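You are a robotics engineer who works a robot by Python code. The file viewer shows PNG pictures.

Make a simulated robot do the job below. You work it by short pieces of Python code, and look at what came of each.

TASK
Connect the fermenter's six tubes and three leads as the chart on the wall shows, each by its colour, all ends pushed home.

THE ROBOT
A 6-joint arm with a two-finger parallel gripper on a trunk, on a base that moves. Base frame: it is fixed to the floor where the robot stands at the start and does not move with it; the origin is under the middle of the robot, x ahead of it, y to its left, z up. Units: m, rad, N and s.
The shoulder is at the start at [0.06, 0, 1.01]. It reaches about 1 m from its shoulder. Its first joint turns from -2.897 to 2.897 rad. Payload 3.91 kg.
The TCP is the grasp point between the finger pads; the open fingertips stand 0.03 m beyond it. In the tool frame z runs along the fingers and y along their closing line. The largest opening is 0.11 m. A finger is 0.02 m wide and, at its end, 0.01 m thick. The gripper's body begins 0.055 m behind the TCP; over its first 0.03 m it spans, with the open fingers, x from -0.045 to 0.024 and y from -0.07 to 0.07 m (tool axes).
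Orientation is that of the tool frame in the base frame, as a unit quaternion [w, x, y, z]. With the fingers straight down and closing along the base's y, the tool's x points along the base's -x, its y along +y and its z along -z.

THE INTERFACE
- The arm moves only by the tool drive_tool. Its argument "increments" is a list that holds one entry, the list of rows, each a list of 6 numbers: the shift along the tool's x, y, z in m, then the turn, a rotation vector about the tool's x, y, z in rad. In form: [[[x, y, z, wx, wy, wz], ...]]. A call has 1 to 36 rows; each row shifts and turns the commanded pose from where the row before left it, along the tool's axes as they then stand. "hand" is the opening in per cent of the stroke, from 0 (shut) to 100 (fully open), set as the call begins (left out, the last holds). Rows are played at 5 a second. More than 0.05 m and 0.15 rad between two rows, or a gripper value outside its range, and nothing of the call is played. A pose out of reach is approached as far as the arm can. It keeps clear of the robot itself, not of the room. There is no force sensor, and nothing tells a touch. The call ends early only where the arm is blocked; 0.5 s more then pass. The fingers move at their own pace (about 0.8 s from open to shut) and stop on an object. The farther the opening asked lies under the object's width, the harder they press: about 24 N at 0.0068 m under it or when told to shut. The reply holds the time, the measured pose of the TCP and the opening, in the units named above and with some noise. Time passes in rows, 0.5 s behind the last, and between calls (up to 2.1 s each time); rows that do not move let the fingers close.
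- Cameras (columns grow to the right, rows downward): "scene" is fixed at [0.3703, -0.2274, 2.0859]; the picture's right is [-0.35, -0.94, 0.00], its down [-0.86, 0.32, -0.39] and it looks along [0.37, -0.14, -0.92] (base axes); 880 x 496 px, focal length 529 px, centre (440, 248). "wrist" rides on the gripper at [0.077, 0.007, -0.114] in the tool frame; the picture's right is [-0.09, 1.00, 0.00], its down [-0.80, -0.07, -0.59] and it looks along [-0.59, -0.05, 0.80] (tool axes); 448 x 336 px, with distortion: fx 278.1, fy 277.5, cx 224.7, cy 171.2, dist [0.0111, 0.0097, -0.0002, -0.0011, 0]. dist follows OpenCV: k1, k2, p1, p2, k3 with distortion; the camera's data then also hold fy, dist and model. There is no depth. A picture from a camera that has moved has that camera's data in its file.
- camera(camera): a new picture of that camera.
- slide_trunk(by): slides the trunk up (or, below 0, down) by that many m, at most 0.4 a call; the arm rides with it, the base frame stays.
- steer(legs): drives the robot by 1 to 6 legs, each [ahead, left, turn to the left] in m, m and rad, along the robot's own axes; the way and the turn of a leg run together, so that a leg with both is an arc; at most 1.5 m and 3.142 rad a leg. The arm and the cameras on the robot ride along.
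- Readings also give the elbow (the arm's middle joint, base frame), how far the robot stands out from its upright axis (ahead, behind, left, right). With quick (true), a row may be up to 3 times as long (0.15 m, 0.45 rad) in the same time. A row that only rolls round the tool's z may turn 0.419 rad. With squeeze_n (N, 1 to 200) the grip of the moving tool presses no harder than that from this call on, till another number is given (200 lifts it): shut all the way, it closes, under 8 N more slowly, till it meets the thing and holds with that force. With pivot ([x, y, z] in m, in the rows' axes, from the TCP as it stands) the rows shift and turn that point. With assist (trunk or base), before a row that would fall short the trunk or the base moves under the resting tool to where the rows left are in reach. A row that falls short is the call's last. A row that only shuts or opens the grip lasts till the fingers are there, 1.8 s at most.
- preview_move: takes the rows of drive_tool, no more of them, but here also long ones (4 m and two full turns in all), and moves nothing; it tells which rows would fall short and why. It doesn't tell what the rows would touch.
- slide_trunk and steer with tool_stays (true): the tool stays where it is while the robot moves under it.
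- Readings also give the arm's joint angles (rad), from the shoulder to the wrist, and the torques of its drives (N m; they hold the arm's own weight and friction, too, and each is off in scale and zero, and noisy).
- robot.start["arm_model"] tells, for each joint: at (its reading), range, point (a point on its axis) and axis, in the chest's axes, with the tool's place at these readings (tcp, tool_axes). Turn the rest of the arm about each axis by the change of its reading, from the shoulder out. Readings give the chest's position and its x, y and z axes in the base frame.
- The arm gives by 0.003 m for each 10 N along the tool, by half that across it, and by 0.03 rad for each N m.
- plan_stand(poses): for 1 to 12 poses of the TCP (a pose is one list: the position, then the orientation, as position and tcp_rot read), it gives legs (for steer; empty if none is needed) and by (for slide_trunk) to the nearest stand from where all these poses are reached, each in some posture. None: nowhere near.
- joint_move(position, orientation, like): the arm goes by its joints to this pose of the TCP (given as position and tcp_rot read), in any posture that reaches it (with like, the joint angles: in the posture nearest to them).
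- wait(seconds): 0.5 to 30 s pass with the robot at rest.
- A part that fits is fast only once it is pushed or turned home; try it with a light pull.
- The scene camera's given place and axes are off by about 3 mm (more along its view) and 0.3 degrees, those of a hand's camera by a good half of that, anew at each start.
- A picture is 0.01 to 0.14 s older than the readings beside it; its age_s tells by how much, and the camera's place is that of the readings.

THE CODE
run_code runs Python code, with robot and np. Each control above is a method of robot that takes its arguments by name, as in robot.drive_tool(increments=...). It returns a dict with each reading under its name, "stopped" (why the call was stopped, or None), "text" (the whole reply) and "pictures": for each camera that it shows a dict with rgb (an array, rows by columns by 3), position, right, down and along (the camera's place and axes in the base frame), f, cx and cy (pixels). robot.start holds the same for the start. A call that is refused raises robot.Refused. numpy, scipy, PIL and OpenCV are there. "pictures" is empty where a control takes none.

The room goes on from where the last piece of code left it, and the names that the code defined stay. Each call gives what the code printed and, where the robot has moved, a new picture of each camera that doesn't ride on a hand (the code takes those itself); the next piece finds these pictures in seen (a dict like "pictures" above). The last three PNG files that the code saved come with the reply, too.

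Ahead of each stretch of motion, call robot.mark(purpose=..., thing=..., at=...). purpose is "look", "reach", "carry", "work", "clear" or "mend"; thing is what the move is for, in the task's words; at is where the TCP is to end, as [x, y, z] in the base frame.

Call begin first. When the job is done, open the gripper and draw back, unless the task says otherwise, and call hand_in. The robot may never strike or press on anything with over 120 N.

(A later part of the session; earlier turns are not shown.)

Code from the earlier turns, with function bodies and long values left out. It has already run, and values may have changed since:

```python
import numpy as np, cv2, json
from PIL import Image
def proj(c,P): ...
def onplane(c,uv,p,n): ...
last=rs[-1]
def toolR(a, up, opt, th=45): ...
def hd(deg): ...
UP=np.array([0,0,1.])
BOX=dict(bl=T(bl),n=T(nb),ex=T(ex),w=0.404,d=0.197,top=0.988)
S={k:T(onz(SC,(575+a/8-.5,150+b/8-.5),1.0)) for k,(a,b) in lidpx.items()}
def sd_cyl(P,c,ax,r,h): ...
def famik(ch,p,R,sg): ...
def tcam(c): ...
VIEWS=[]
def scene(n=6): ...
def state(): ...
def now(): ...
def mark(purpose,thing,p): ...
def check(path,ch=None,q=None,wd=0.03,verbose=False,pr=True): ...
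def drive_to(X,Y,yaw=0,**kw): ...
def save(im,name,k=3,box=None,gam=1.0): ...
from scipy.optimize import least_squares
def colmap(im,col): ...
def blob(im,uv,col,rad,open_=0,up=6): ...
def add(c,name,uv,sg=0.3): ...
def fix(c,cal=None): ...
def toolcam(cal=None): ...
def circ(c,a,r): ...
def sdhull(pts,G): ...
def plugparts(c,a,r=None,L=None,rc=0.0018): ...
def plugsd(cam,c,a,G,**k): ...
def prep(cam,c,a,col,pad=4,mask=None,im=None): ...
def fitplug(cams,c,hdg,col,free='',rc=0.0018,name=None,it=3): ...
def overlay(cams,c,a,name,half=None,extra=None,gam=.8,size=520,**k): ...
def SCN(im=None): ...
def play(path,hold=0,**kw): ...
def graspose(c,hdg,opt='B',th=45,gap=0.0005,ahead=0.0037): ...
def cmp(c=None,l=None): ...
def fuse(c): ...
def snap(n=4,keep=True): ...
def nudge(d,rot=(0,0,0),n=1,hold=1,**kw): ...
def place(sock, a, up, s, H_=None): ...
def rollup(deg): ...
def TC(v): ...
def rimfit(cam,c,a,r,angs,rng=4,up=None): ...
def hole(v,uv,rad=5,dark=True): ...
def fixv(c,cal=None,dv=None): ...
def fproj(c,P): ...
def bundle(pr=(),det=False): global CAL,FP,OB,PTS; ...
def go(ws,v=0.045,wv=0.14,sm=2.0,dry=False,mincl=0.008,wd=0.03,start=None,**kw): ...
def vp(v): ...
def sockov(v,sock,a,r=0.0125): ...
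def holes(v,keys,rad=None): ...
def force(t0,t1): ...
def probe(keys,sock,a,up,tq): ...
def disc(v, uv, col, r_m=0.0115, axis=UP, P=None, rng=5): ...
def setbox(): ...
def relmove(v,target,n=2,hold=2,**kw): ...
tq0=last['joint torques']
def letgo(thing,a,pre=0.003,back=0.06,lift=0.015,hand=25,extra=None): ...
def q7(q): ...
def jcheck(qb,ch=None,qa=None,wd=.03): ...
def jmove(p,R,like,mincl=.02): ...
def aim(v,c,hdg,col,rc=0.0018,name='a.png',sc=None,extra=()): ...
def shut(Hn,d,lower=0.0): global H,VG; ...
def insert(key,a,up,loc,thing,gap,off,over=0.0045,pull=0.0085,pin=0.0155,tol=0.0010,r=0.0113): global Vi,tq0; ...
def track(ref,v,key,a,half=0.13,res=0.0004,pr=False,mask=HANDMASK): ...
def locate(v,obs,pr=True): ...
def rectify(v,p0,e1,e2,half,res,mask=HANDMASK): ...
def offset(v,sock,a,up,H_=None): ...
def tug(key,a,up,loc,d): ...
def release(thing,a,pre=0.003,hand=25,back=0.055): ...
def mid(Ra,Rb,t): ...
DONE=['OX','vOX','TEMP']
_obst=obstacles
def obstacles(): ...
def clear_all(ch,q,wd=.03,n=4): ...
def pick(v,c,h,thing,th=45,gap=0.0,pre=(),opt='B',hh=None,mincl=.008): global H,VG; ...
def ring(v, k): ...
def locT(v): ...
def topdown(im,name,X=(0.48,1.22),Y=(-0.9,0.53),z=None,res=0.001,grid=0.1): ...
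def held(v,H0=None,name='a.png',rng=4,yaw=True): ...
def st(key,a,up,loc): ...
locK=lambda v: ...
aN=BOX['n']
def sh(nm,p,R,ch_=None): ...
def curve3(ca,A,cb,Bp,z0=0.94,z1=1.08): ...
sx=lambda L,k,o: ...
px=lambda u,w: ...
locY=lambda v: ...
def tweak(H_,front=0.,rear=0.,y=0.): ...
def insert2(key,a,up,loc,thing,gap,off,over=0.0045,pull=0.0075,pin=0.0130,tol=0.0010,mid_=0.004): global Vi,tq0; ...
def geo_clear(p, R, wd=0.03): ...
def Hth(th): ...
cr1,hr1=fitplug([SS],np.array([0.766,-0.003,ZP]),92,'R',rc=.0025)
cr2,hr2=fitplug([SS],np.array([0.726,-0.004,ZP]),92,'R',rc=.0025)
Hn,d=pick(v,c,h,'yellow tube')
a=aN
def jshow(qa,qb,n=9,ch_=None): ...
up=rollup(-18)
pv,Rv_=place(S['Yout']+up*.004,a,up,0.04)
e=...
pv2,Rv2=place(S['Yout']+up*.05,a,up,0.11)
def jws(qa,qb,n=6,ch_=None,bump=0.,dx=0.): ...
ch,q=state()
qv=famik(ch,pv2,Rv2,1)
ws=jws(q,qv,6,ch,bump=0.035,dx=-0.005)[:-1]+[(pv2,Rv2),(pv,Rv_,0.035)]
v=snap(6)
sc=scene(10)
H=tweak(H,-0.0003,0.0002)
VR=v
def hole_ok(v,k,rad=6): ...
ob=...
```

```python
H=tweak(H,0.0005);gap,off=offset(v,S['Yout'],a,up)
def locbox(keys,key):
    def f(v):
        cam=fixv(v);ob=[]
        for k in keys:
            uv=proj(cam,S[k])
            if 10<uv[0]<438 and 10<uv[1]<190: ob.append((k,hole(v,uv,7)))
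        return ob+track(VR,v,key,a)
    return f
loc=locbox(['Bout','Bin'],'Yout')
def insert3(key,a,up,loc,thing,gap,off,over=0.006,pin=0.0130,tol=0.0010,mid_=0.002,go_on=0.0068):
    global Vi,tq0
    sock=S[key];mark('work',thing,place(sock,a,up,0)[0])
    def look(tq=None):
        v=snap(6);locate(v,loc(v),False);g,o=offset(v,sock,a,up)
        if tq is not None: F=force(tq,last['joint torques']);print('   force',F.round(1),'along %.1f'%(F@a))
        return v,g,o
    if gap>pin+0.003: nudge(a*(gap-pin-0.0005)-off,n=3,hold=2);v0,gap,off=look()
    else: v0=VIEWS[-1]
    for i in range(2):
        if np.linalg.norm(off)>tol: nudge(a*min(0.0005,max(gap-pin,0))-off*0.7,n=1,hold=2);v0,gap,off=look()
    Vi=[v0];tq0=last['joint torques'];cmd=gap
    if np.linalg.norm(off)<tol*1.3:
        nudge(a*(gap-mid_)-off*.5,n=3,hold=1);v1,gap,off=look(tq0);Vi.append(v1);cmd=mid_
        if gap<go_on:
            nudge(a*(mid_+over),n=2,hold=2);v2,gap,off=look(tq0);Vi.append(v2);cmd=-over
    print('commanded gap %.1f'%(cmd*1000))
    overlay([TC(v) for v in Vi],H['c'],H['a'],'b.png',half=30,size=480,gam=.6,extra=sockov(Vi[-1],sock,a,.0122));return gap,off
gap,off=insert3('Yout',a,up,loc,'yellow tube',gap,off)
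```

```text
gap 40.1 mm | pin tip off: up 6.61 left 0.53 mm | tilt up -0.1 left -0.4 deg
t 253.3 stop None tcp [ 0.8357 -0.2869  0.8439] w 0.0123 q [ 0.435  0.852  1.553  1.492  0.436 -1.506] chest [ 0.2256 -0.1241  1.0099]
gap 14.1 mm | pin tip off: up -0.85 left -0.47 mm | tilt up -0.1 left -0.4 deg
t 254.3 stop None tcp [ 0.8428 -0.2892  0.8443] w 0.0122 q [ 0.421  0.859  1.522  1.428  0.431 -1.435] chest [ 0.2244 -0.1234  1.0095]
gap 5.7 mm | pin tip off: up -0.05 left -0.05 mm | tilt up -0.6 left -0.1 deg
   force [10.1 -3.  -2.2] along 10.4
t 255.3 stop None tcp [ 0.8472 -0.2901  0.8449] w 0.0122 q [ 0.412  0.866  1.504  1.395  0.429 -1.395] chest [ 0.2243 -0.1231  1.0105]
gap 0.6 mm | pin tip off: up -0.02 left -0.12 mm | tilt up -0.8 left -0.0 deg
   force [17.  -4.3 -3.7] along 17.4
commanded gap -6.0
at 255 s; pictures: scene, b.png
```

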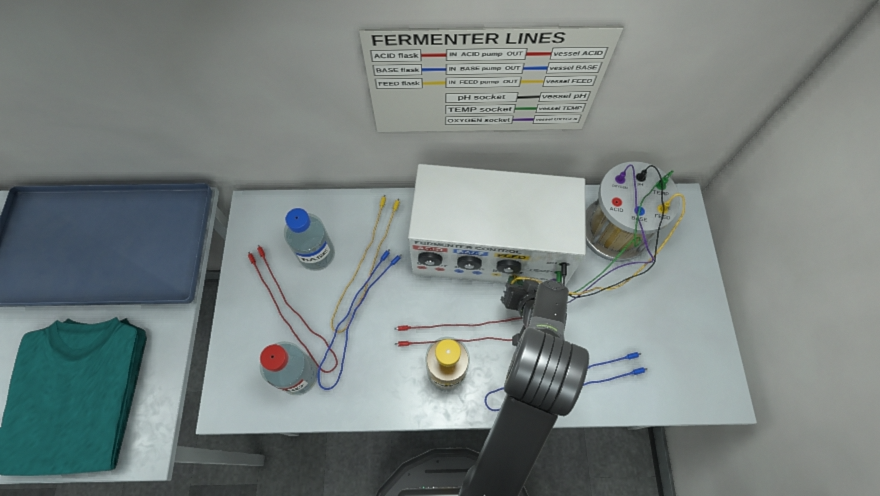

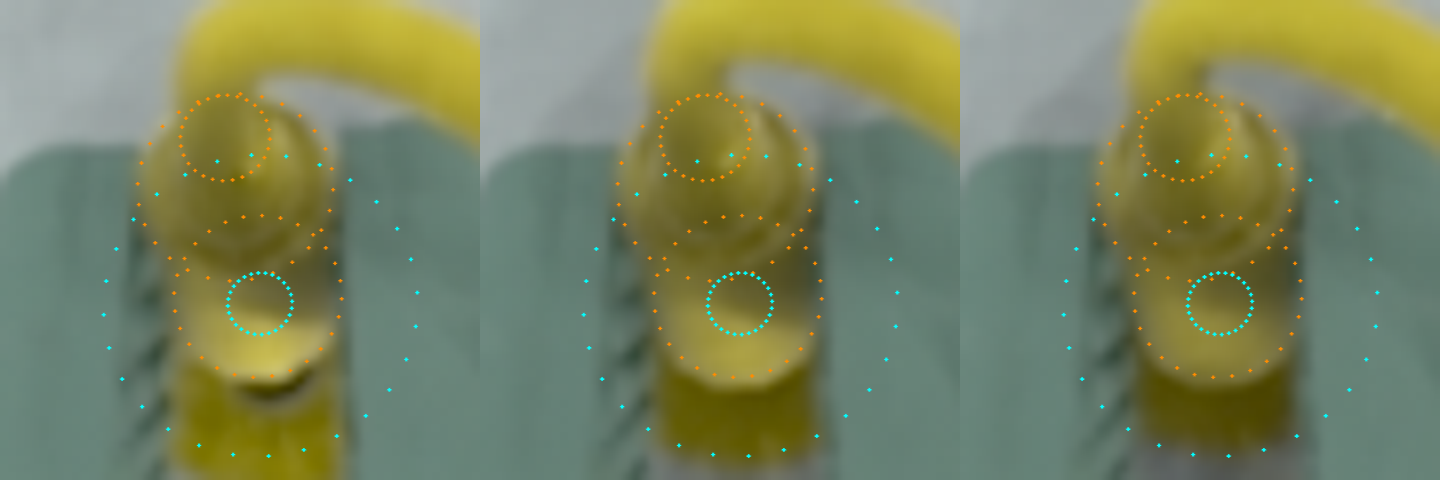

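```python
g1=tug('Yout',a,up,loc,0.002)
if abs(g1-gap)<0.0008: g2=tug('Yout',a,up,loc,-(0.008+g1+0.002))
```

```text
t 256.0 stop None tcp [ 0.8473 -0.2901  0.845 ] w 0.0122 q [ 0.41   0.866  1.501  1.379  0.429 -1.377] chest [ 0.2239 -0.1231  1.0105]
gap 0.6 mm | pin tip off: up -0.02 left -0.10 mm | tilt up -1.0 left -0.1 deg
   force [22.5 -5.2 -3.6] along 22.9
t 256.9 stop None tcp [ 0.8468 -0.29    0.8445] w 0.0122 q [ 0.422  0.862  1.517  1.45   0.433 -1.459] chest [ 0.2252 -0.123   1.0092]
gap 0.7 mm | pin tip off: up 0.19 left -0.10 mm | tilt up 0.0 left 0.1 deg
   force [-5.4 -1.7  1.2] along -5.2
at 257 s; pictures: scene
```

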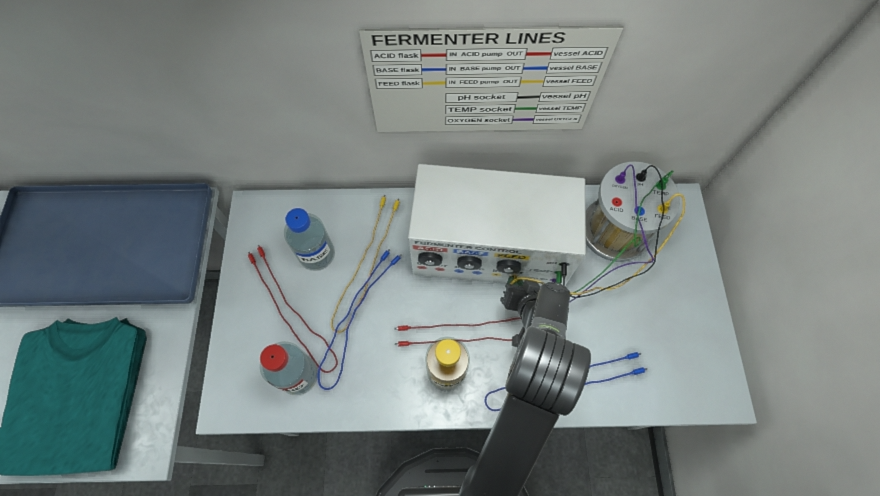

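```python
DONE.append('Yout')
letgo('yellow tube',a,pre=0.002,back=0.075,lift=0.0,hand=18);OB=obstacles()
v=snap(6);save(v['rgb'],'b.png',k=3,gam=.8)
sc=scene(8);save(sc,'a.png',k=4,box=(370,150,720,420),gam=.8)
```

```text
t 257.7 stop None tcp [ 0.8467 -0.2904  0.8445] w 0.0194 q [ 0.424  0.866  1.515  1.449  0.436 -1.459] chest [ 0.2248 -0.1238  1.0114]
rows 6 ok True minJ6 0.44 dq [0.01 0.04 0.03 0.03 0.01 0.02] clear (0.013, 'body/pumpY', 0) with fingers (0.005, 'fing/pumpY', 2) end [ 0.48  0.7   1.64  1.34  0.48 -1.39]
t 259.2 stop None tcp [ 0.7948 -0.2997  0.8968] w 0.0189 q [ 0.478  0.7    1.641  1.34   0.48  -1.381] chest [ 0.2248 -0.1238  1.0114]
  err mm [ 0.2  0.4 -0.6] mrad [-0.2  0.1 -0.8]
at 259 s; pictures: scene, b.png, a.png
```

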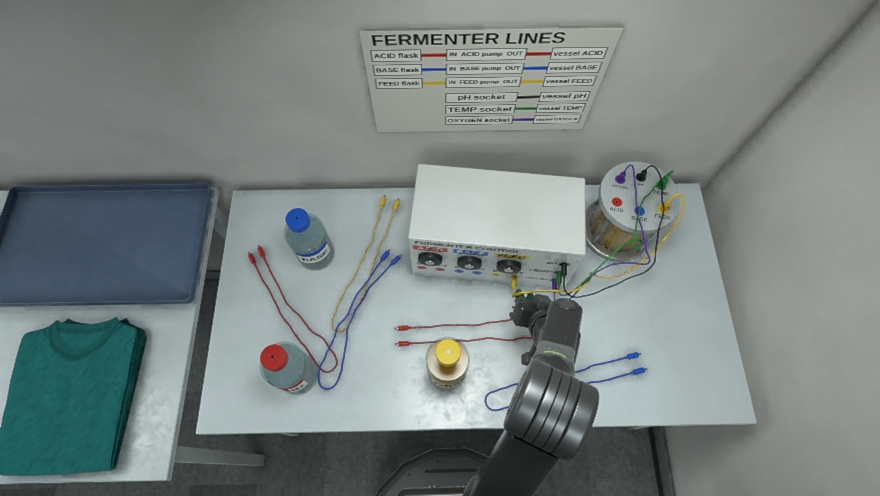

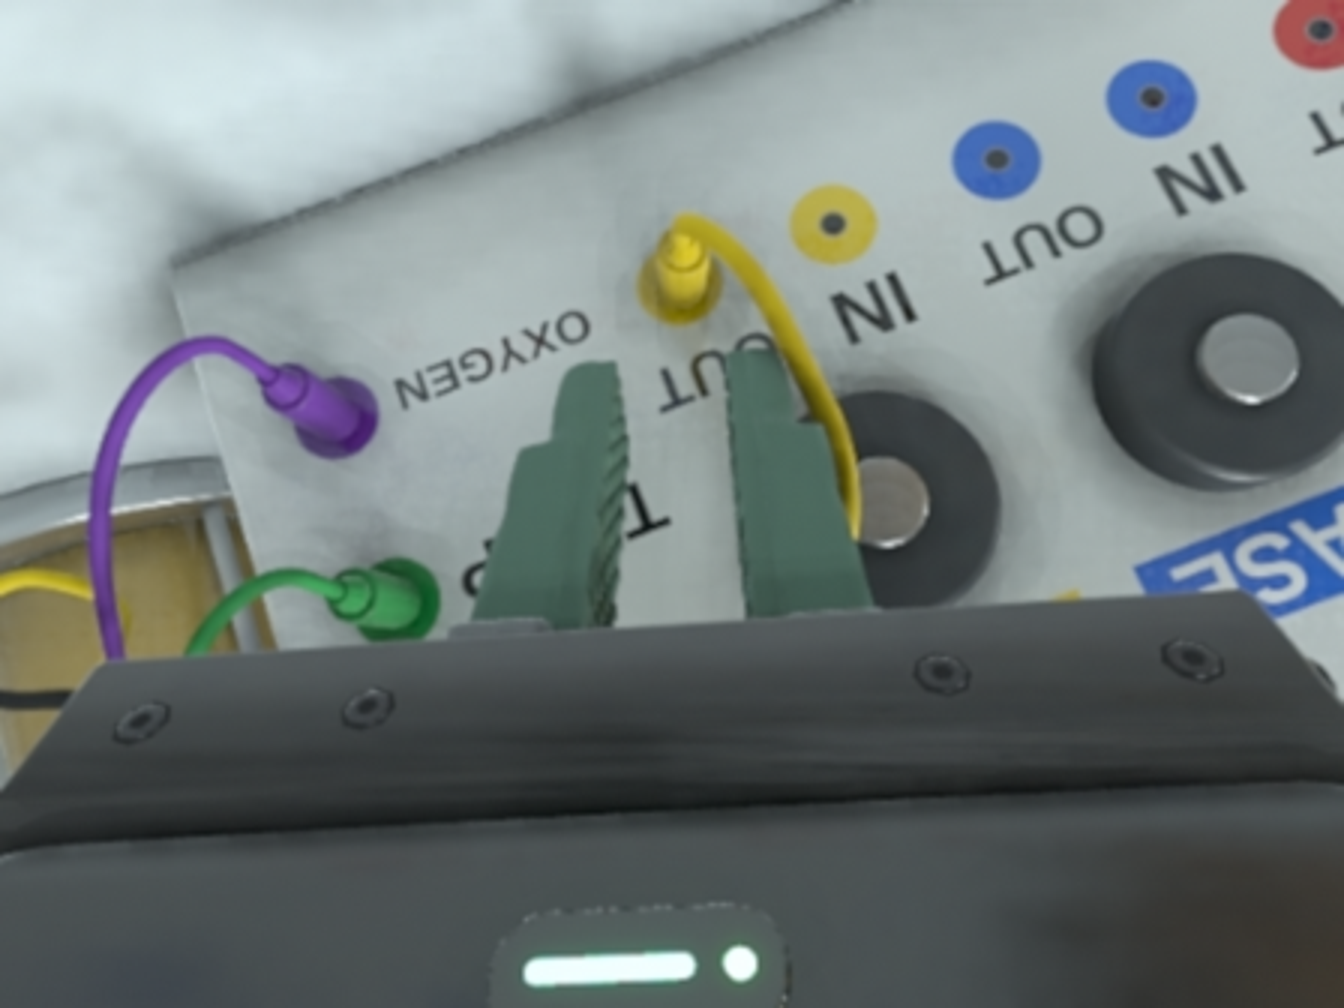

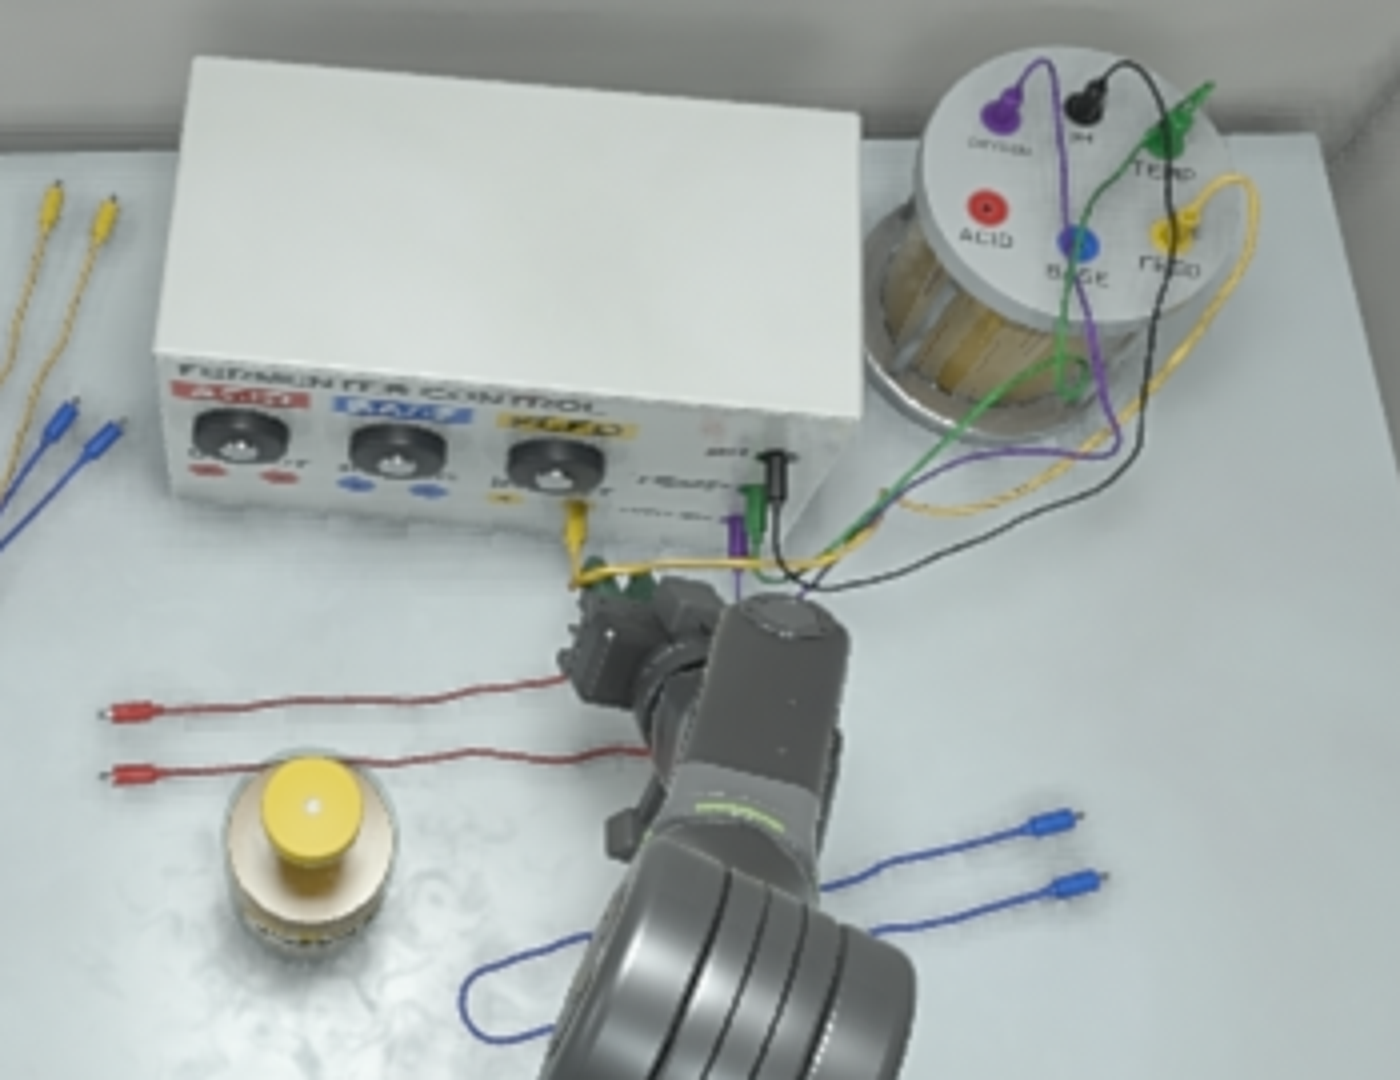

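```python
VY=v;locate(v,[hole_ok(v,k) for k in ('Yin','Bout','Bin','Rout')])
ch,q=state();pa,Ra=now();SS=SCN(sc)
cr1,hr1=fitplug([SS],cr1,92,'R',rc=.0025);cr2,hr2=fitplug([SS],cr2,92,'R',rc=.0025)
for th_ in (42,40,38):
  for hh in (100,103,106,109):
    p_,R_=graspose(cr1,hh,'B',th_,gap=0);q_=famik(ch,p_,R_,1);p2=p_+UP*.06-hd(90)*.02;q2=famik(ch,p2,R_,1)
    print(th_,hh,clear_all(ch,q_,n=4)[1:],'|',clear_all(ch,q2,n=2))
```

```text
locate [ 0.8  0.1  0.3  0.2 -0.4 -1. ] n 4 rms px 0.03
plug [ 0.7665 -0.0016  0.7672] hdg 91.5 r,L [0.0065 0.025 ] pitch 0.0 rms 0.120
plug [ 0.7267 -0.0038  0.7672] hdg 91.5 r,L [0.0065 0.025 ] pitch 0.0 rms 0.115
42 100 [(0.002, 'body/fY'), (0.017, 'wrist/pumpB'), (0.018, 'body/pumpR')] | [(-0.001, 'body/fY'), (0.016, 'body/pumpB')]
42 103 [(0.006, 'body/fY'), (0.012, 'wrist/pumpB'), (0.014, 'body/pumpR')] | [(0.002, 'body/fY'), (0.014, 'body/pumpR')]
42 106 [(0.007, 'wrist/pumpB'), (0.009, 'fore/pumpR'), (0.01, 'body/pumpR')] | [(0.005, 'body/fY'), (0.011, 'body/pumpR')]
42 109 [(0.002, 'wrist/pumpB'), (0.004, 'fore/box'), (0.004, 'fore/pumpR')] | [(0.008, 'body/fY'), (0.008, 'body/pumpR')]
40 100 [(0.002, 'body/fY'), (0.019, 'body/pumpR'), (0.022, 'fore/pumpR')] | [(-0.001, 'body/fY'), (0.018, 'body/pumpR')]
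40 103 [(0.006, 'body/fY'), (0.013, 'body/pumpR'), (0.017, 'fore/pumpR')] | [(0.003, 'body/fY'), (0.015, 'body/pumpR')]
40 106 [(0.007, 'body/pumpR'), (0.011, 'body/fY'), (0.012, 'fore/pumpR')] | [(0.005, 'body/fY'), (0.012, 'body/pumpR')]
40 109 [(0.003, 'body/pumpR'), (0.006, 'wrist/pumpB'), (0.008, 'fore/box')] | [(0.008, 'body/fY'), (0.009, 'body/pumpR')]
38 100 [(0.002, 'body/fY'), (0.017, 'body/pumpR'), (0.025, 'fore/pumpR')] | [(-0.002, 'body/fY'), (0.019, 'body/pumpR')]
38 103 [(0.007, 'body/fY'), (0.011, 'body/pumpR'), (0.02, 'fore/pumpR')] | [(0.002, 'body/fY'), (0.015, 'body/pumpR')]
38 106 [(0.005, 'body/pumpR'), (0.01, 'body/fY'), (0.016, 'fore/pumpR')] | [(0.005, 'body/fY'), (0.013, 'body/pumpR')]
38 109 [(0.001, 'fing/table'), (0.011, 'wrist/pumpB'), (0.012, 'fore/pumpR')] | [(0.008, 'body/fY'), (0.01, 'body/pumpR')]
at 259 s; pictures: none, as the robot has not moved
```

```python
pg,Rg=graspose(cr1,105,'B',40,gap=0);ph=pg+UP*.06
ws=[(pa+np.array([-0.05,0.0,0.005]),toolR(hd(-3),rollup(-15),'B',18),0.03),(np.array([0.745,-0.24,0.96]),toolR(hd(45),UP,'B',15)),(np.array([0.765,-0.08,0.97]),toolR(hd(95),UP,'B',30)),(ph+UP*.07,Rg),(ph,Rg,0.03)]
path=go(ws,dry=True,wd=.02);ok,qs,cl=check(path,pr=False)
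for (p_,R_),q_ in list(zip(path,qs))[::2]: print(p_.round(3),q_.round(2),clear_all(ch,q_,n=2))
```

```text
rows 23 ok True minJ6 0.48 dq [0.03 0.08 0.03 0.25 0.09 0.22] clear (0.009, 'body/fY', 19) with fingers (0.009, 'body/fY', 19) end [-0.05  0.91  1.37  0.75  1.16 -2.21]
[ 0.794 -0.3    0.896] [ 0.48  0.7   1.64  1.34  0.48 -1.38] [(0.026, 'fing/pumpY'), (0.055, 'body/plug_pH')]
[ 0.78  -0.3    0.898] [ 0.44  0.68  1.63  1.02  0.51 -1.09] [(0.043, 'fing/pumpY'), (0.06, 'body/plug_pH')]
[ 0.752 -0.299  0.901] [ 0.4   0.66  1.61  0.6   0.67 -0.73] [(0.069, 'body/plug_pH'), (0.077, 'fing/pumpY')]
[ 0.744 -0.286  0.915] [ 0.35  0.63  1.6   0.47  0.77 -0.78] [(0.068, 'body/plug_pH'), (0.084, 'fing/pumpY')]
[ 0.745 -0.268  0.933] [ 0.3   0.59  1.6   0.39  0.82 -0.93] [(0.075, 'body/plug_pH'), (0.079, 'fing/pumpY')]
[ 0.745 -0.249  0.951] [ 0.24  0.55  1.6   0.32  0.87 -1.08] [(0.073, 'body/fY'), (0.079, 'body/box')]
[ 0.748 -0.216  0.961] [ 0.19  0.54  1.58  0.34  0.92 -1.29] [(0.057, 'body/fY'), (0.061, 'fing/fY')]
[ 0.754 -0.169  0.964] [ 0.13  0.55  1.54  0.44  1.01 -1.53] [(0.036, 'fing/fY'), (0.045, 'body/fY')]
[ 0.76  -0.121  0.967] [ 0.07  0.59  1.49  0.51  1.11 -1.74] [(0.027, 'fing/fY'), (0.037, 'body/fY')]
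[ 0.766 -0.07   0.959] [ 0.    0.65  1.43  0.6   1.2  -1.94] [(0.02, 'body/fY'), (0.041, 'fing/fY')]
[ 0.771 -0.022  0.908] [-0.04  0.8   1.37  0.72  1.23 -2.12] [(0.009, 'body/fY'), (0.023, 'body/pumpR')]
[ 0.771 -0.019  0.858] [-0.05  0.9   1.37  0.75  1.17 -2.2 ] [(0.009, 'body/fY'), (0.014, 'body/pumpR')]
at 259 s; pictures: none, as the robot has not moved
```

```python
mark('reach','red tube',pg)
go(ws,hold=1,hand=25,mincl=.006)
v=snap(6);save(v['rgb'],'b.png',k=3,gam=.8)
c,h=aim(v,cr1,hr1,'R',rc=.0025,sc=sc)
```

```text
rows 23 ok True minJ6 0.48 dq [0.03 0.08 0.03 0.25 0.09 0.22] clear (0.009, 'body/fY', 19) with fingers (0.009, 'body/fY', 19) end [-0.05  0.91  1.37  0.75  1.16 -2.21]
t 264.3 stop None tcp [ 0.7712 -0.0166  0.85  ] w 0.0273 q [-0.047  0.902  1.381  0.756  1.154 -2.203] chest [ 0.2262 -0.1235  1.0107]
  err mm [ 0.1  1.1 -0.5] mrad [-4.3 -4.3 -4.4]
plug [ 0.7665 -0.0016  0.7672] hdg 91.5 r,L [0.0065 0.025 ] pitch 0.0 rms 0.120
plug [ 0.7658 -0.0011  0.7672] hdg 93.1 r,L [0.0065 0.025 ] pitch 0.0 rms 0.131
locate [ 0.7  0.3  0.2  0.1 -0.2 -0.1] n 1 rms px 0.01
at 264 s; pictures: scene, b.png, a.png
```

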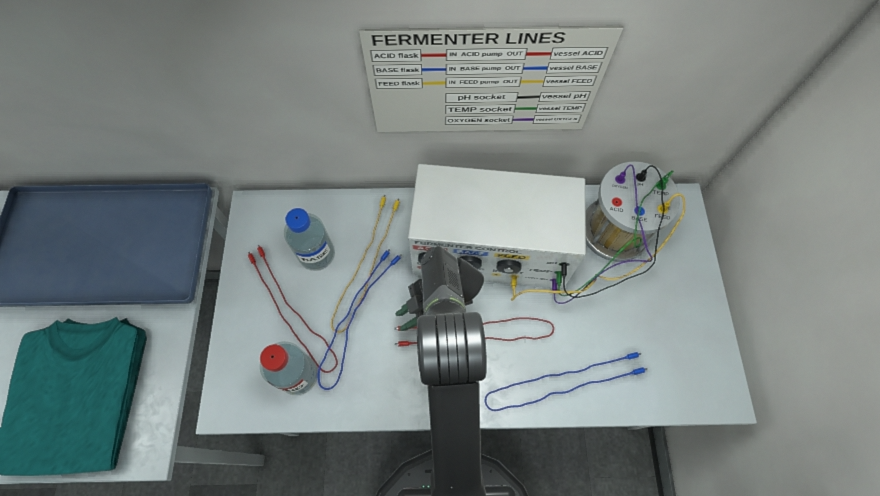

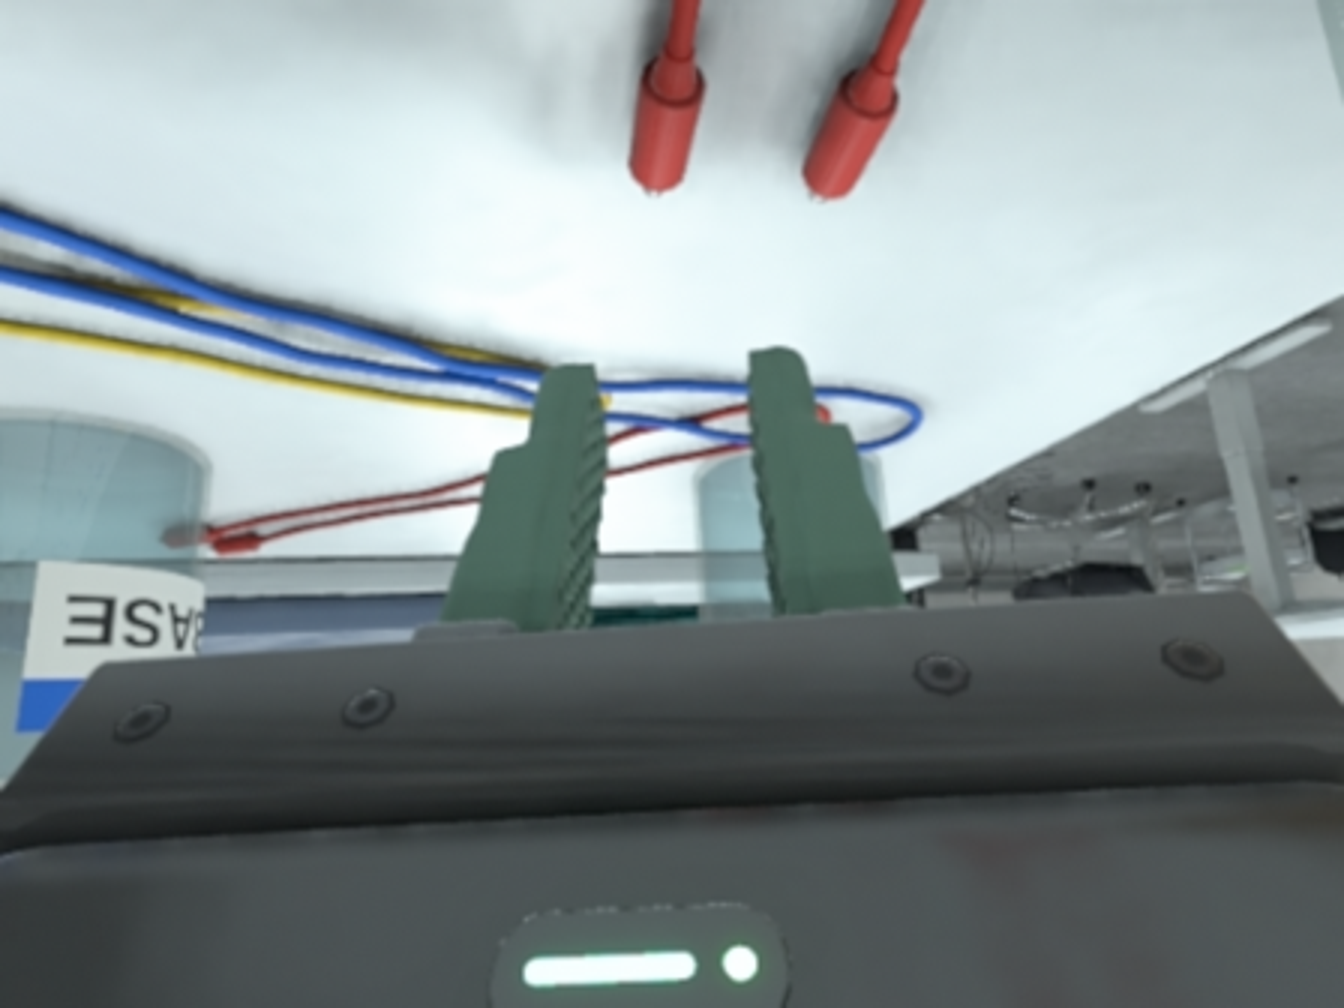

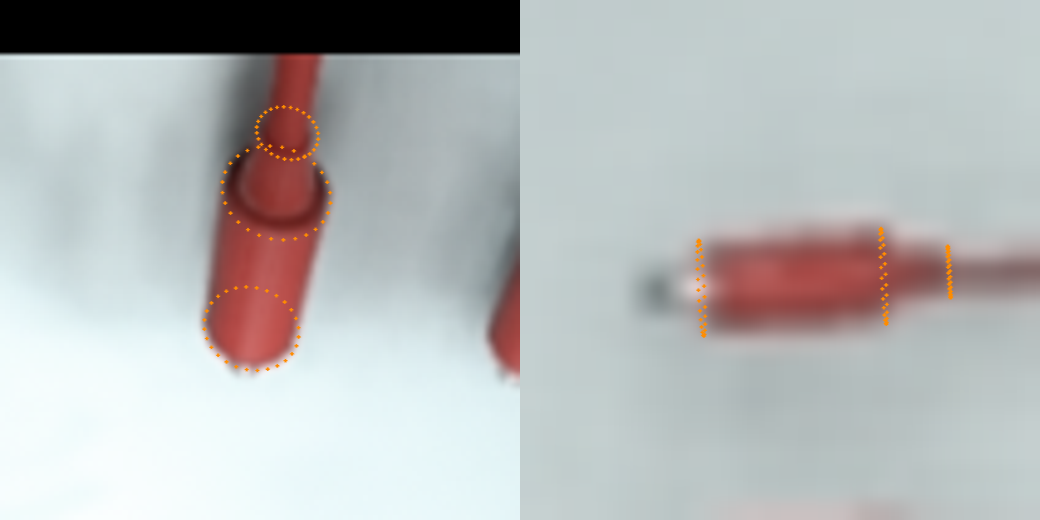

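```python
c=c-hd(h)*0.0007
Hn,d=pick(v,c,h,'red tube',th=40,hh=105,mincl=.005);pg,Rg=graspose(c,105,'B',40,gap=0);e=(VG['p']-pg)@hd(105);print(d,e,VG['p']-pg)
```

```text
rows 6 ok True minJ6 1.09 dq [0.01 0.04 0.01 0.01 0.02 0.03] clear (0.003, 'body/pumpR', 2) with fingers (0.001, 'fing/table', 5) end [-0.04  1.03  1.36  0.79  1.09 -2.29]
Traceback (most recent call last):
  File "code150", line 2, in <module>
    Hn,d=pick(v,c,h,'red tube',th=40,hh=105,mincl=.005);pg,Rg=graspose(c,105,'B',40,gap=0);e=(VG['p']-pg)@hd(105);print(d,e,VG['p']-pg)
         ~~~~^^^^^^^^^^^^^^^^^^^^^^^^^^^^^^^^^^^^^^^^^^
  File "code65", line 6, in pick
    go(list(pre)+[(pg-hd(hh)*.008+UP*.013,Rg,0.03),(pg,Rg,0.01)],hold=2,start=vp(v),mincl=mincl)
    ~~^^^^^^^^^^^^^^^^^^^^^^^^^^^^^^^^^^^^^^^^^^^^^^^^^^^^^^^^^^^^^^^^^^^^^^^^^^^^^^^^^^^^^^^^^^
  File "code24", line 6, in go
    assert ok and cl>=mincl,'path not clear'
           ^^^^^^^^^^^^^^^^
AssertionError: path not clear
at 264 s; pictures: none, as the robot has not moved
```

```python
cam=fixv(VY);hB=(S['Bin']+S['Bout'])/2
pts_front=[px(*p) for p in [(1228,254),(1150,290),(1108,360),(1130,430),(1220,478),(1300,462),(1320,280)]]
def fitc(cam,pts,x0):
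    def res(x):
        c_=hB+UP*x[0]-aN*x[1];return [np.linalg.norm(onplane(cam,u,c_,aN)-c_)-x[2] for u in pts]
    s=least_squares(res,x0,x_scale=.001);return s.x,np.round(np.array(s.fun)*1000,1)
print(fitc(cam,pts_front,[.075,.02,.028]))
im=np.array(Image.fromarray(np.clip(VY['rgb'],0,255).astype(np.uint8)).resize((448*3,336*3),Image.BICUBIC))
for k in 'BY':
    hc=(S[k+'in']+S[k+'out'])/2
    for (z_,d_,r_,col) in ((.0655,0,.028,(255,0,255)),(.0655,.018,.028,(0,255,255)),(.0655,.024,.0105,(255,128,0))):
        for q_ in proj(cam,circ(hc+UP*z_-aN*d_,aN,r_)): cv2.circle(im,tuple(np.round(((q_+.5)*3-.5)*16).astype(int).tolist()),28,col,-1,cv2.LINE_AA,4)
Image.fromarray(im[150:650,700:]).save('a.png')
```

```text
(array([0.0788, 0.0107, 0.0294]), array([-0.1, -2.2,  0.6,  1.6,  0.1, -1.6,  1.6]))
at 264 s; pictures: a.png
```

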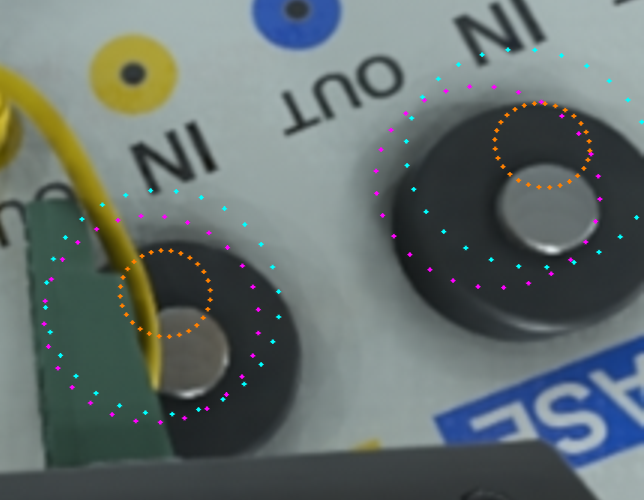

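```python
_obst0=_obst
def _obst():
    O=_obst0();n=BOX['n']
    for k in 'RBY':
        h_=(S[k+'in']+S[k+'out'])/2+UP*0.079
        O['pump'+k]=lambda P,h_=h_:np.minimum(sd_cyl(P,h_-n*.01,n,.030,.0105),sd_cyl(P,h_-n*.013,n,.012,.0135))
    return O
OB=obstacles()
im=np.array(Image.fromarray(np.clip(VY['rgb'],0,255).astype(np.uint8)).resize((448*3,336*3),Image.BICUBIC))
for k in 'BY':
    hc=(S[k+'in']+S[k+'out'])/2
    for (z_,d_,r_,col) in ((.079,0,.028,(255,0,255)),(.079,.018,.028,(0,255,255)),(.079,.024,.0105,(255,128,0))):
        for q_ in proj(cam,circ(hc+UP*z_-aN*d_,aN,r_)): cv2.circle(im,tuple(np.round(((q_+.5)*3-.5)*16).astype(int).tolist()),28,col,-1,cv2.LINE_AA,4)
Image.fromarray(im[150:650,700:]).save('c.png')
Hn,d=pick(v,c,h,'red tube',th=40,hh=104,mincl=.005);pg,Rg=graspose(c,104,'B',40,gap=0);e=(VG['p']-pg)@hd(104);print(d,e,VG['p']-pg)
```

```text
rows 6 ok True minJ6 1.08 dq [0.01 0.04 0.01 0.01 0.02 0.03] clear (0.008, 'body/fY', 2) with fingers (0.001, 'fing/table', 5) end [-0.04  1.02  1.37  0.8   1.08 -2.28]
t 266.7 stop None tcp [ 0.7711 -0.0195  0.7907] w 0.0273 q [-0.038  1.021  1.367  0.791  1.084 -2.281] chest [ 0.2264 -0.1235  1.0107]
  err mm [-0.5 -1.4  0.4] mrad [-1.3  0.6  5.9]
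front, rear off (mm) [[-0.13, -0.03, -0.25], [-0.25, -0.06, 0.25]]
[-0.0002 -0.     -0.    ] -0.0012821773933863842 [-0.0005 -0.0014  0.0004]
at 267 s; pictures: scene, c.png, a.png
```

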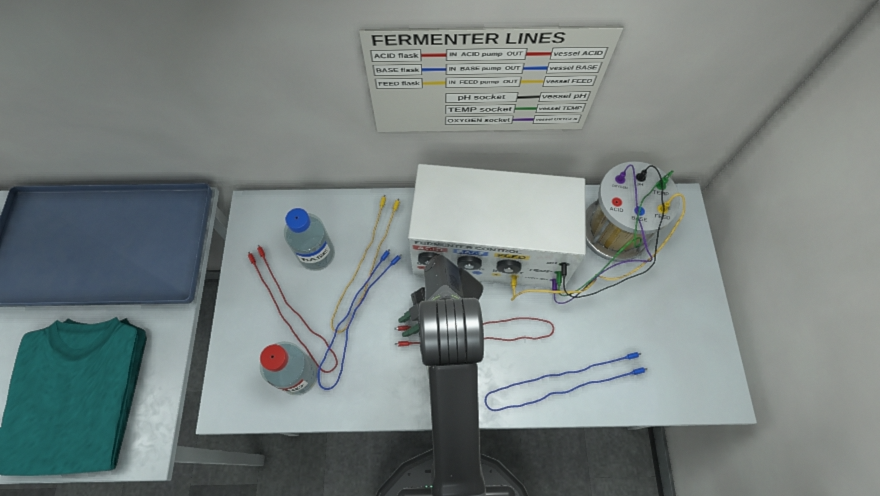

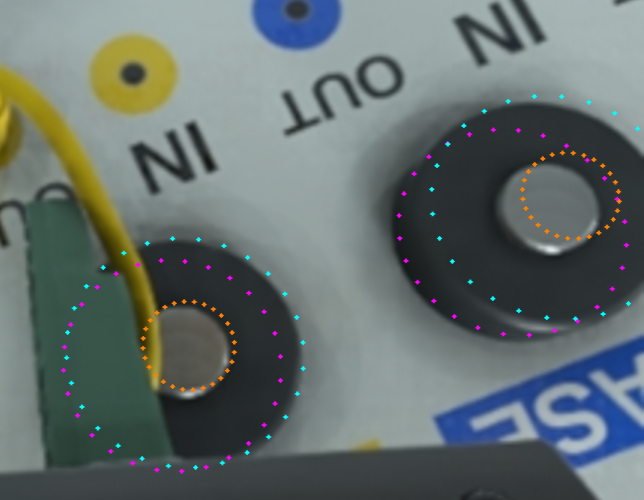

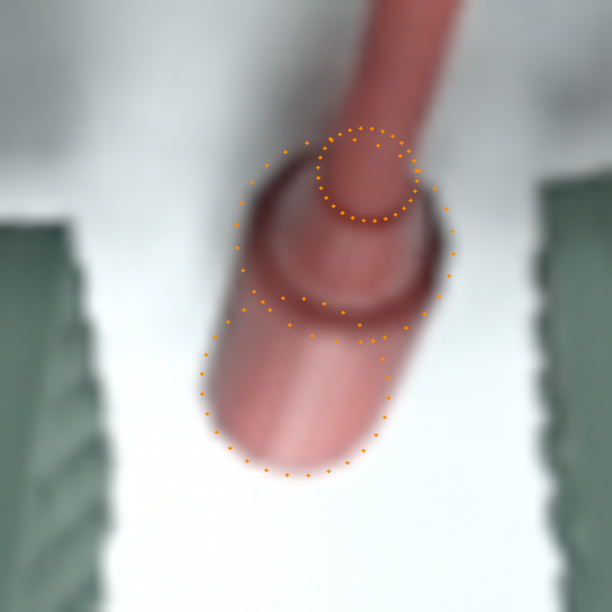

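```python
Hn['c']=Hn['c']-Hn['a']*e*0.7
H=shut(Hn,[0,0,0])
ch,q=state();pa,Ra=now();a=aN
for r_ in (40,48): print(r_,*['s%d %s'%(s_*1000,geo_clear(*place(S['Rout'],aN,rollup(r_),s_))) for s_ in (0.034,0.015,0)])
```

```text
t 268.3 stop None tcp [ 0.7721 -0.0201  0.7906] w 0.0127 q [-0.038  1.023  1.363  0.791  1.086 -2.279] chest [ 0.2263 -0.1236  1.0107]
front shift up -0.64 y 0.29 | rear up -0.28 y 0.12 mm
held {'c': array([0.0004, 0.0002, 0.0301]), 'a': array([-0.7567,  0.0039,  0.6538])} angle to z -49.2
40 s34 [(0.007, 'cam/fY'), (0.042, 'body/pumpR')] s15 [(0.019, 'cam/fY'), (0.024, 'body/pumpR')] s0 [(0.012, 'body/pumpR'), (0.03, 'cam/fY')]
48 s34 [(0.013, 'cam/fY'), (0.043, 'body/table')] s15 [(0.024, 'cam/fY'), (0.028, 'body/pumpR')] s0 [(0.014, 'body/pumpR'), (0.034, 'body/box')]
at 268 s; pictures: scene, b.png
```

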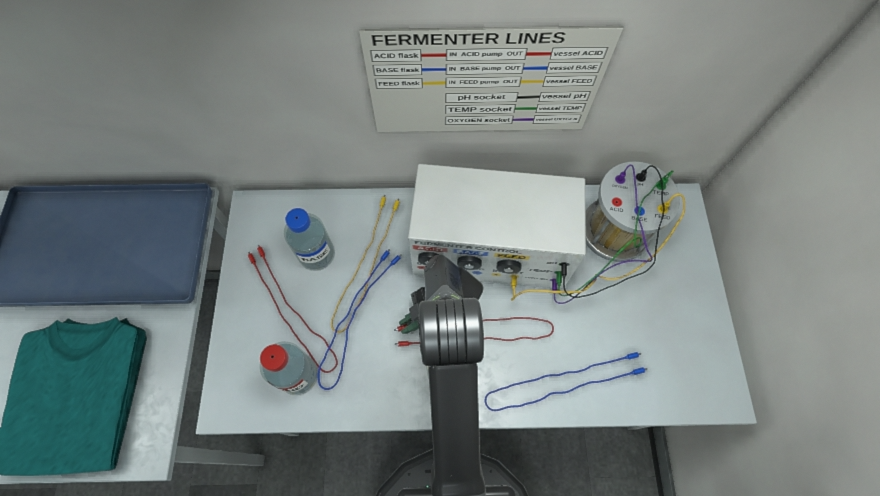

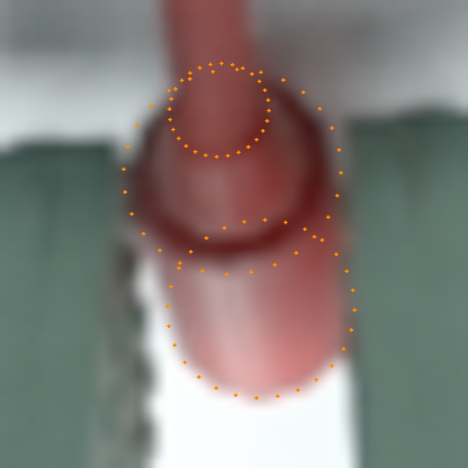

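```python
up=rollup(45)
w1=(pa+np.array([-0.003,0.03,0.03]),Ra,0.035);w2=(np.array([0.765,0.13,0.835]),toolR(hd(88),UP,'B',35))
pv2,Rv2=place(S['Rout']+BOX['ex']*.075+UP*.035,a,up,0.05);pv,Rv_=place(S['Rout']+up*.002,a,up,0.032)
qa=famik(ch,w2[0],w2[1],1);qv=famik(ch,pv2,Rv2,1);print(qa,qv);jshow(qa,qv,7)
ws=[w1,w2]+jws(qa,qv,5,ch,bump=0.015)[:-1]+[(pv2,Rv2),(pv,Rv_,0.03)]
path=go(ws,dry=True,wd=.013)
```

```text
[-0.3616  0.8795  1.4486  0.8743  0.7593 -1.8103] [-0.5408  0.9501  1.7261 -1.4802  0.9764  1.5987]
0.0 plug [0.765 0.147 0.81 ] hdg 88 pitch -6 cam [0.75 0.   0.88] [(0.045, 'fing/table'), (0.064, 'cam/fY')]
0.17 plug [0.736 0.085 0.78 ] hdg 81 pitch -24 cam [ 0.72 -0.03  0.9 ] [(0.013, 'fing/table'), (0.024, 'cam/fY')]
0.33 plug [0.729 0.022 0.771] hdg 67 pitch -44 cam [ 0.71 -0.04  0.92] [(0.007, 'cam/fY'), (0.008, 'fing/table')]
0.5 plug [ 0.744 -0.029  0.781] hdg 34 pitch -55 cam [ 0.7  -0.03  0.94] [(0.014, 'cam/fY'), (0.015, 'fing/table')]
0.67 plug [ 0.776 -0.056  0.803] hdg 1 pitch -45 cam [ 0.69 -0.01  0.94] [(0.027, 'cam/fY'), (0.03, 'fing/table')]
0.83 plug [ 0.816 -0.053  0.832] hdg -8 pitch -23 cam [0.7  0.02 0.92] [(0.046, 'cam/fY'), (0.054, 'fing/table')]
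1.0 plug [ 0.85  -0.016  0.86 ] hdg -7 pitch -0 cam [0.7  0.05 0.9 ] [(0.038, 'fing/pumpR'), (0.055, 'fing/box')]
rows 27 ok True minJ6 0.75 dq [0.09 0.04 0.03 0.14 0.12 0.2 ] clear (0.01, 'body/fY', 0) with fingers (0.008, 'fing/table', 0) end [-0.36  1.    1.8  -1.73  0.91  1.75]
at 268 s; pictures: none, as the robot has not moved
```

```python
def atplug(P,R,H_=None): return np.array(P,float)-R@(H_ or H)['c'],R
Rs=[w[1] for w in jws(qa,qv,6,ch)]
Ps=[(0.768,0.135,0.825),(0.777,0.115,0.838),(0.79,0.09,0.848),(0.808,0.06,0.855),(0.83,0.025,0.858)]
ws=[w1,w2]+[atplug(P,R_) for P,R_ in zip(Ps,Rs)]+[(pv2,Rv2),(pv,Rv_,0.03)]
path=go(ws,dry=True,wd=.013);ok,qs,cl=check(path,pr=False)
for (p_,R_),q_ in list(zip(path,qs))[::3]: print(p_.round(3),q_.round(2),clear_all(ch,q_,n=2))
if ok and cl>=0.008 and np.abs(qs[:,4]).min()>0.35:
    mark('carry','red tube',place(S['Rout'],a,up,0.02)[0]);go(ws,hold=2,wd=.013)
    v=snap(6);save(v['rgb'],'b.png',k=3,gam=.8);Hc=held(v,H,name='a.png',rng=2.5)
```

```text
rows 27 ok True minJ6 0.78 dq [0.09 0.04 0.08 0.19 0.12 0.24] clear (0.01, 'body/fY', 0) with fingers (0.008, 'fing/table', 0) end [-0.36  1.    1.8  -1.73  0.91  1.75]
[ 0.772 -0.021  0.791] [-0.04  1.02  1.36  0.79  1.09 -2.28] [(0.002, 'fing/table'), (0.009, 'body/fY')]
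[0.768 0.042 0.824] [-0.16  0.93  1.41  0.84  1.   -2.12] [(0.02, 'body/fY'), (0.031, 'body/pumpR')]
[0.767 0.129 0.841] [-0.4   0.87  1.43  0.71  0.78 -1.55] [(0.048, 'fing/table'), (0.068, 'cam/fY')]
[0.775 0.123 0.858] [-0.48  0.87  1.33  0.32  0.96 -0.92] [(0.062, 'fing/table'), (0.07, 'body/fR')]
[0.785 0.111 0.87 ] [-0.55  0.9   1.26  0.    1.12 -0.41] [(0.071, 'body/fR'), (0.078, 'fing/table')]
[0.796 0.093 0.878] [-0.61  0.93  1.27 -0.3   1.19  0.04] [(0.061, 'fore/fR'), (0.063, 'wrist/fR')]
[0.81  0.067 0.88 ] [-0.64  0.95  1.37 -0.63  1.15  0.51] [(0.019, 'fore/fR'), (0.021, 'wrist/fR')]
[0.824 0.032 0.878] [-0.62  0.95  1.57 -1.06  1.03  1.09] [(0.022, 'fore/fR'), (0.024, 'wrist/fR')]
[ 0.835 -0.02   0.866] [-0.49  0.96  1.75 -1.55  0.95  1.64] [(0.03, 'fing/pumpR'), (0.05, 'fing/box')]
[ 0.842 -0.073  0.843] [-0.36  1.    1.8  -1.73  0.91  1.75] [(0.013, 'cam/fY'), (0.032, 'fore/fY')]
rows 27 ok True minJ6 0.78 dq [0.09 0.04 0.08 0.19 0.12 0.24] clear (0.01, 'body/fY', 0) with fingers (0.008, 'fing/table', 0) end [-0.36  1.    1.8  -1.73  0.91  1.75]
t 274.2 stop None tcp [ 0.8404 -0.0725  0.8418] w 0.0127 q [-0.36   0.993  1.798 -1.726  0.904  1.742] chest [ 0.2244 -0.1228  1.0095]
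  err mm [-1.7  1.1 -1.2] mrad [ 4.1  4.5 -4.1]
front shift up -1.66 y 0.16 | rear up 0.27 y -0.02 mm
held {'c': array([0.0009, 0.0001, 0.0307]), 'a': array([-0.7041,  0.0044,  0.71  ])} angle to z -44.8
at 274 s; pictures: scene, b.png, a.png
```

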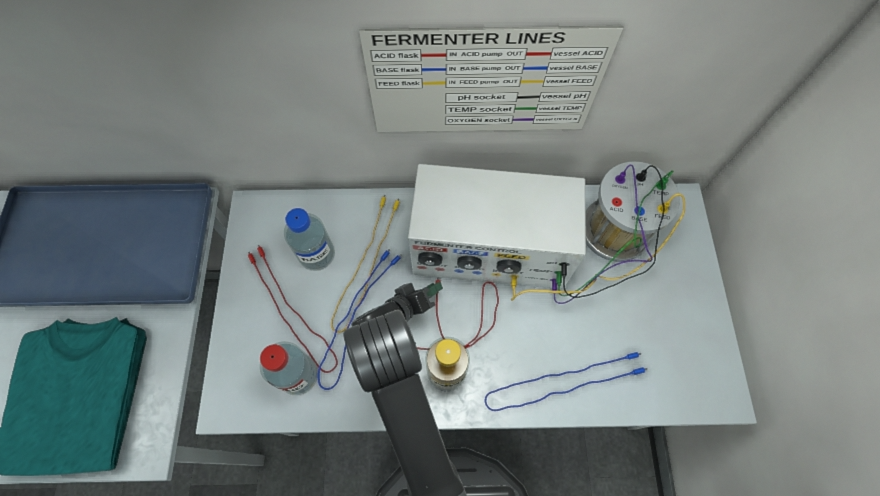

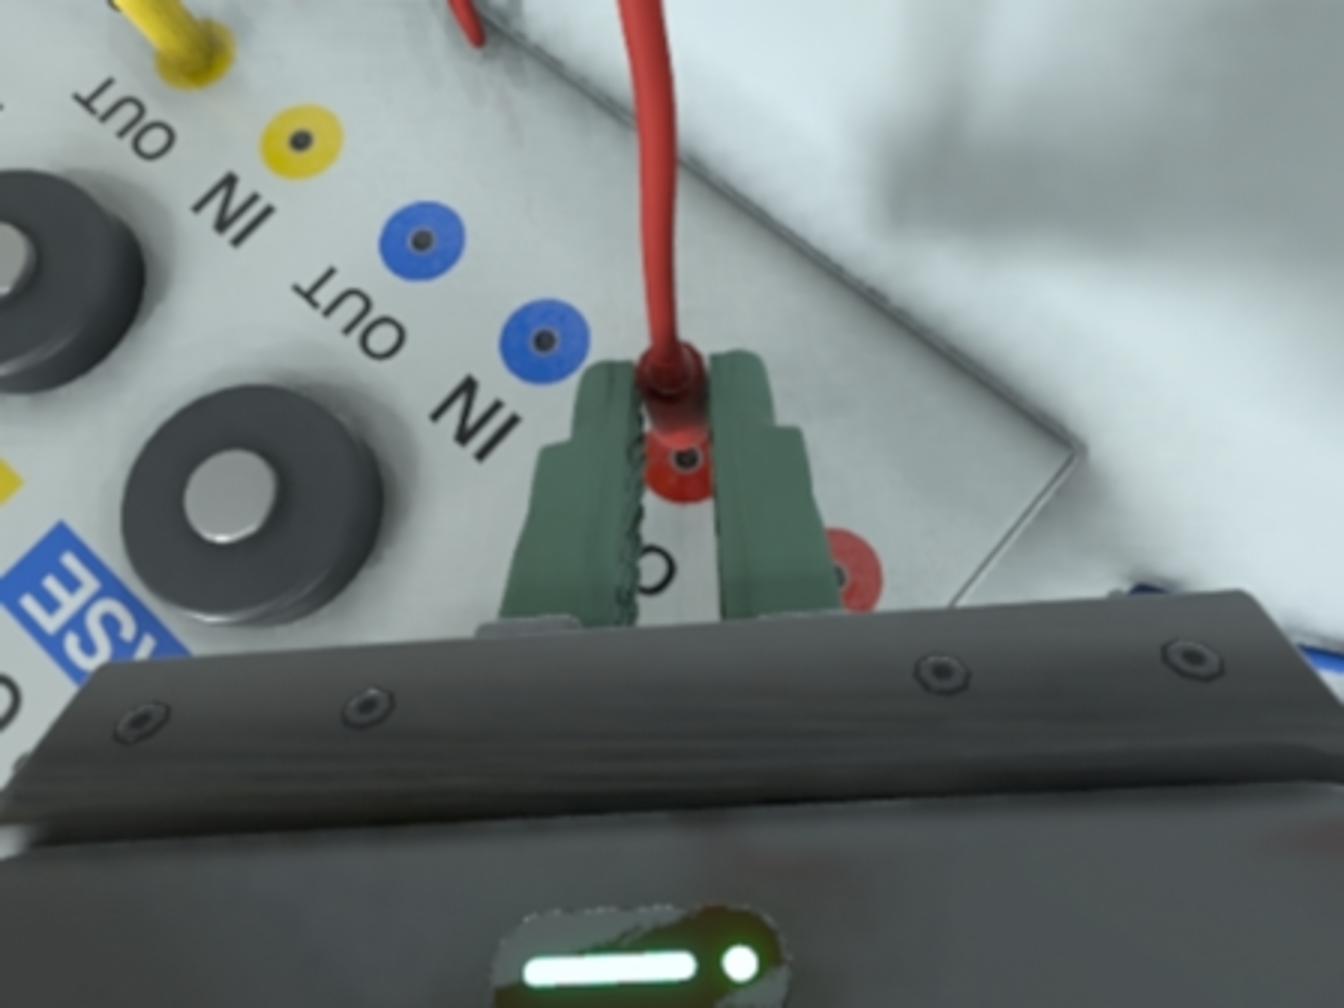

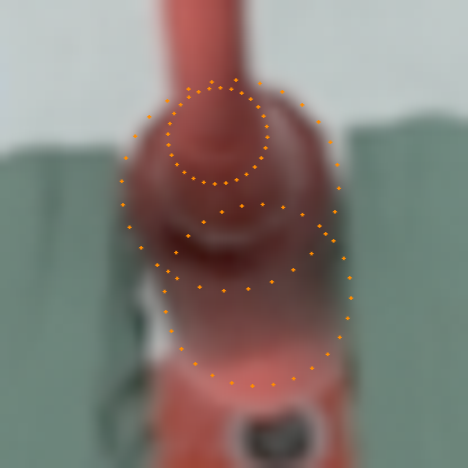

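```python
VR=v
ob=[hole_ok(v,k) for k in ('Yin','Bout','Bin')]+[hole_ok(v,'Rout',5)]
locate(v,ob);print([(k,(proj(fixv(v),S[k])-u).round(2)) for k,u in ob]);gap,off=offset(v,S['Rout'],a,up)
overlay([TC(VG),TC(v)],H['c'],H['a'],'a.png',half=30,size=540,gam=.6,extra=sockov(v,S['Rout'],a,.0122))
```

```text
locate [ 0.3 -0.9  0.2 -1.   0.  -0.1] n 4 rms px 0.11
[('Yin', array([-0.06, -0.02])), ('Bout', array([0.03, 0.02])), ('Bin', array([0.08, 0.2 ])), ('Rout', array([-0.08, -0.2 ]))]
gap 33.5 mm | pin tip off: up 1.65 left 0.82 mm | tilt up -0.4 left 0.0 deg
at 274 s; pictures: a.png
```

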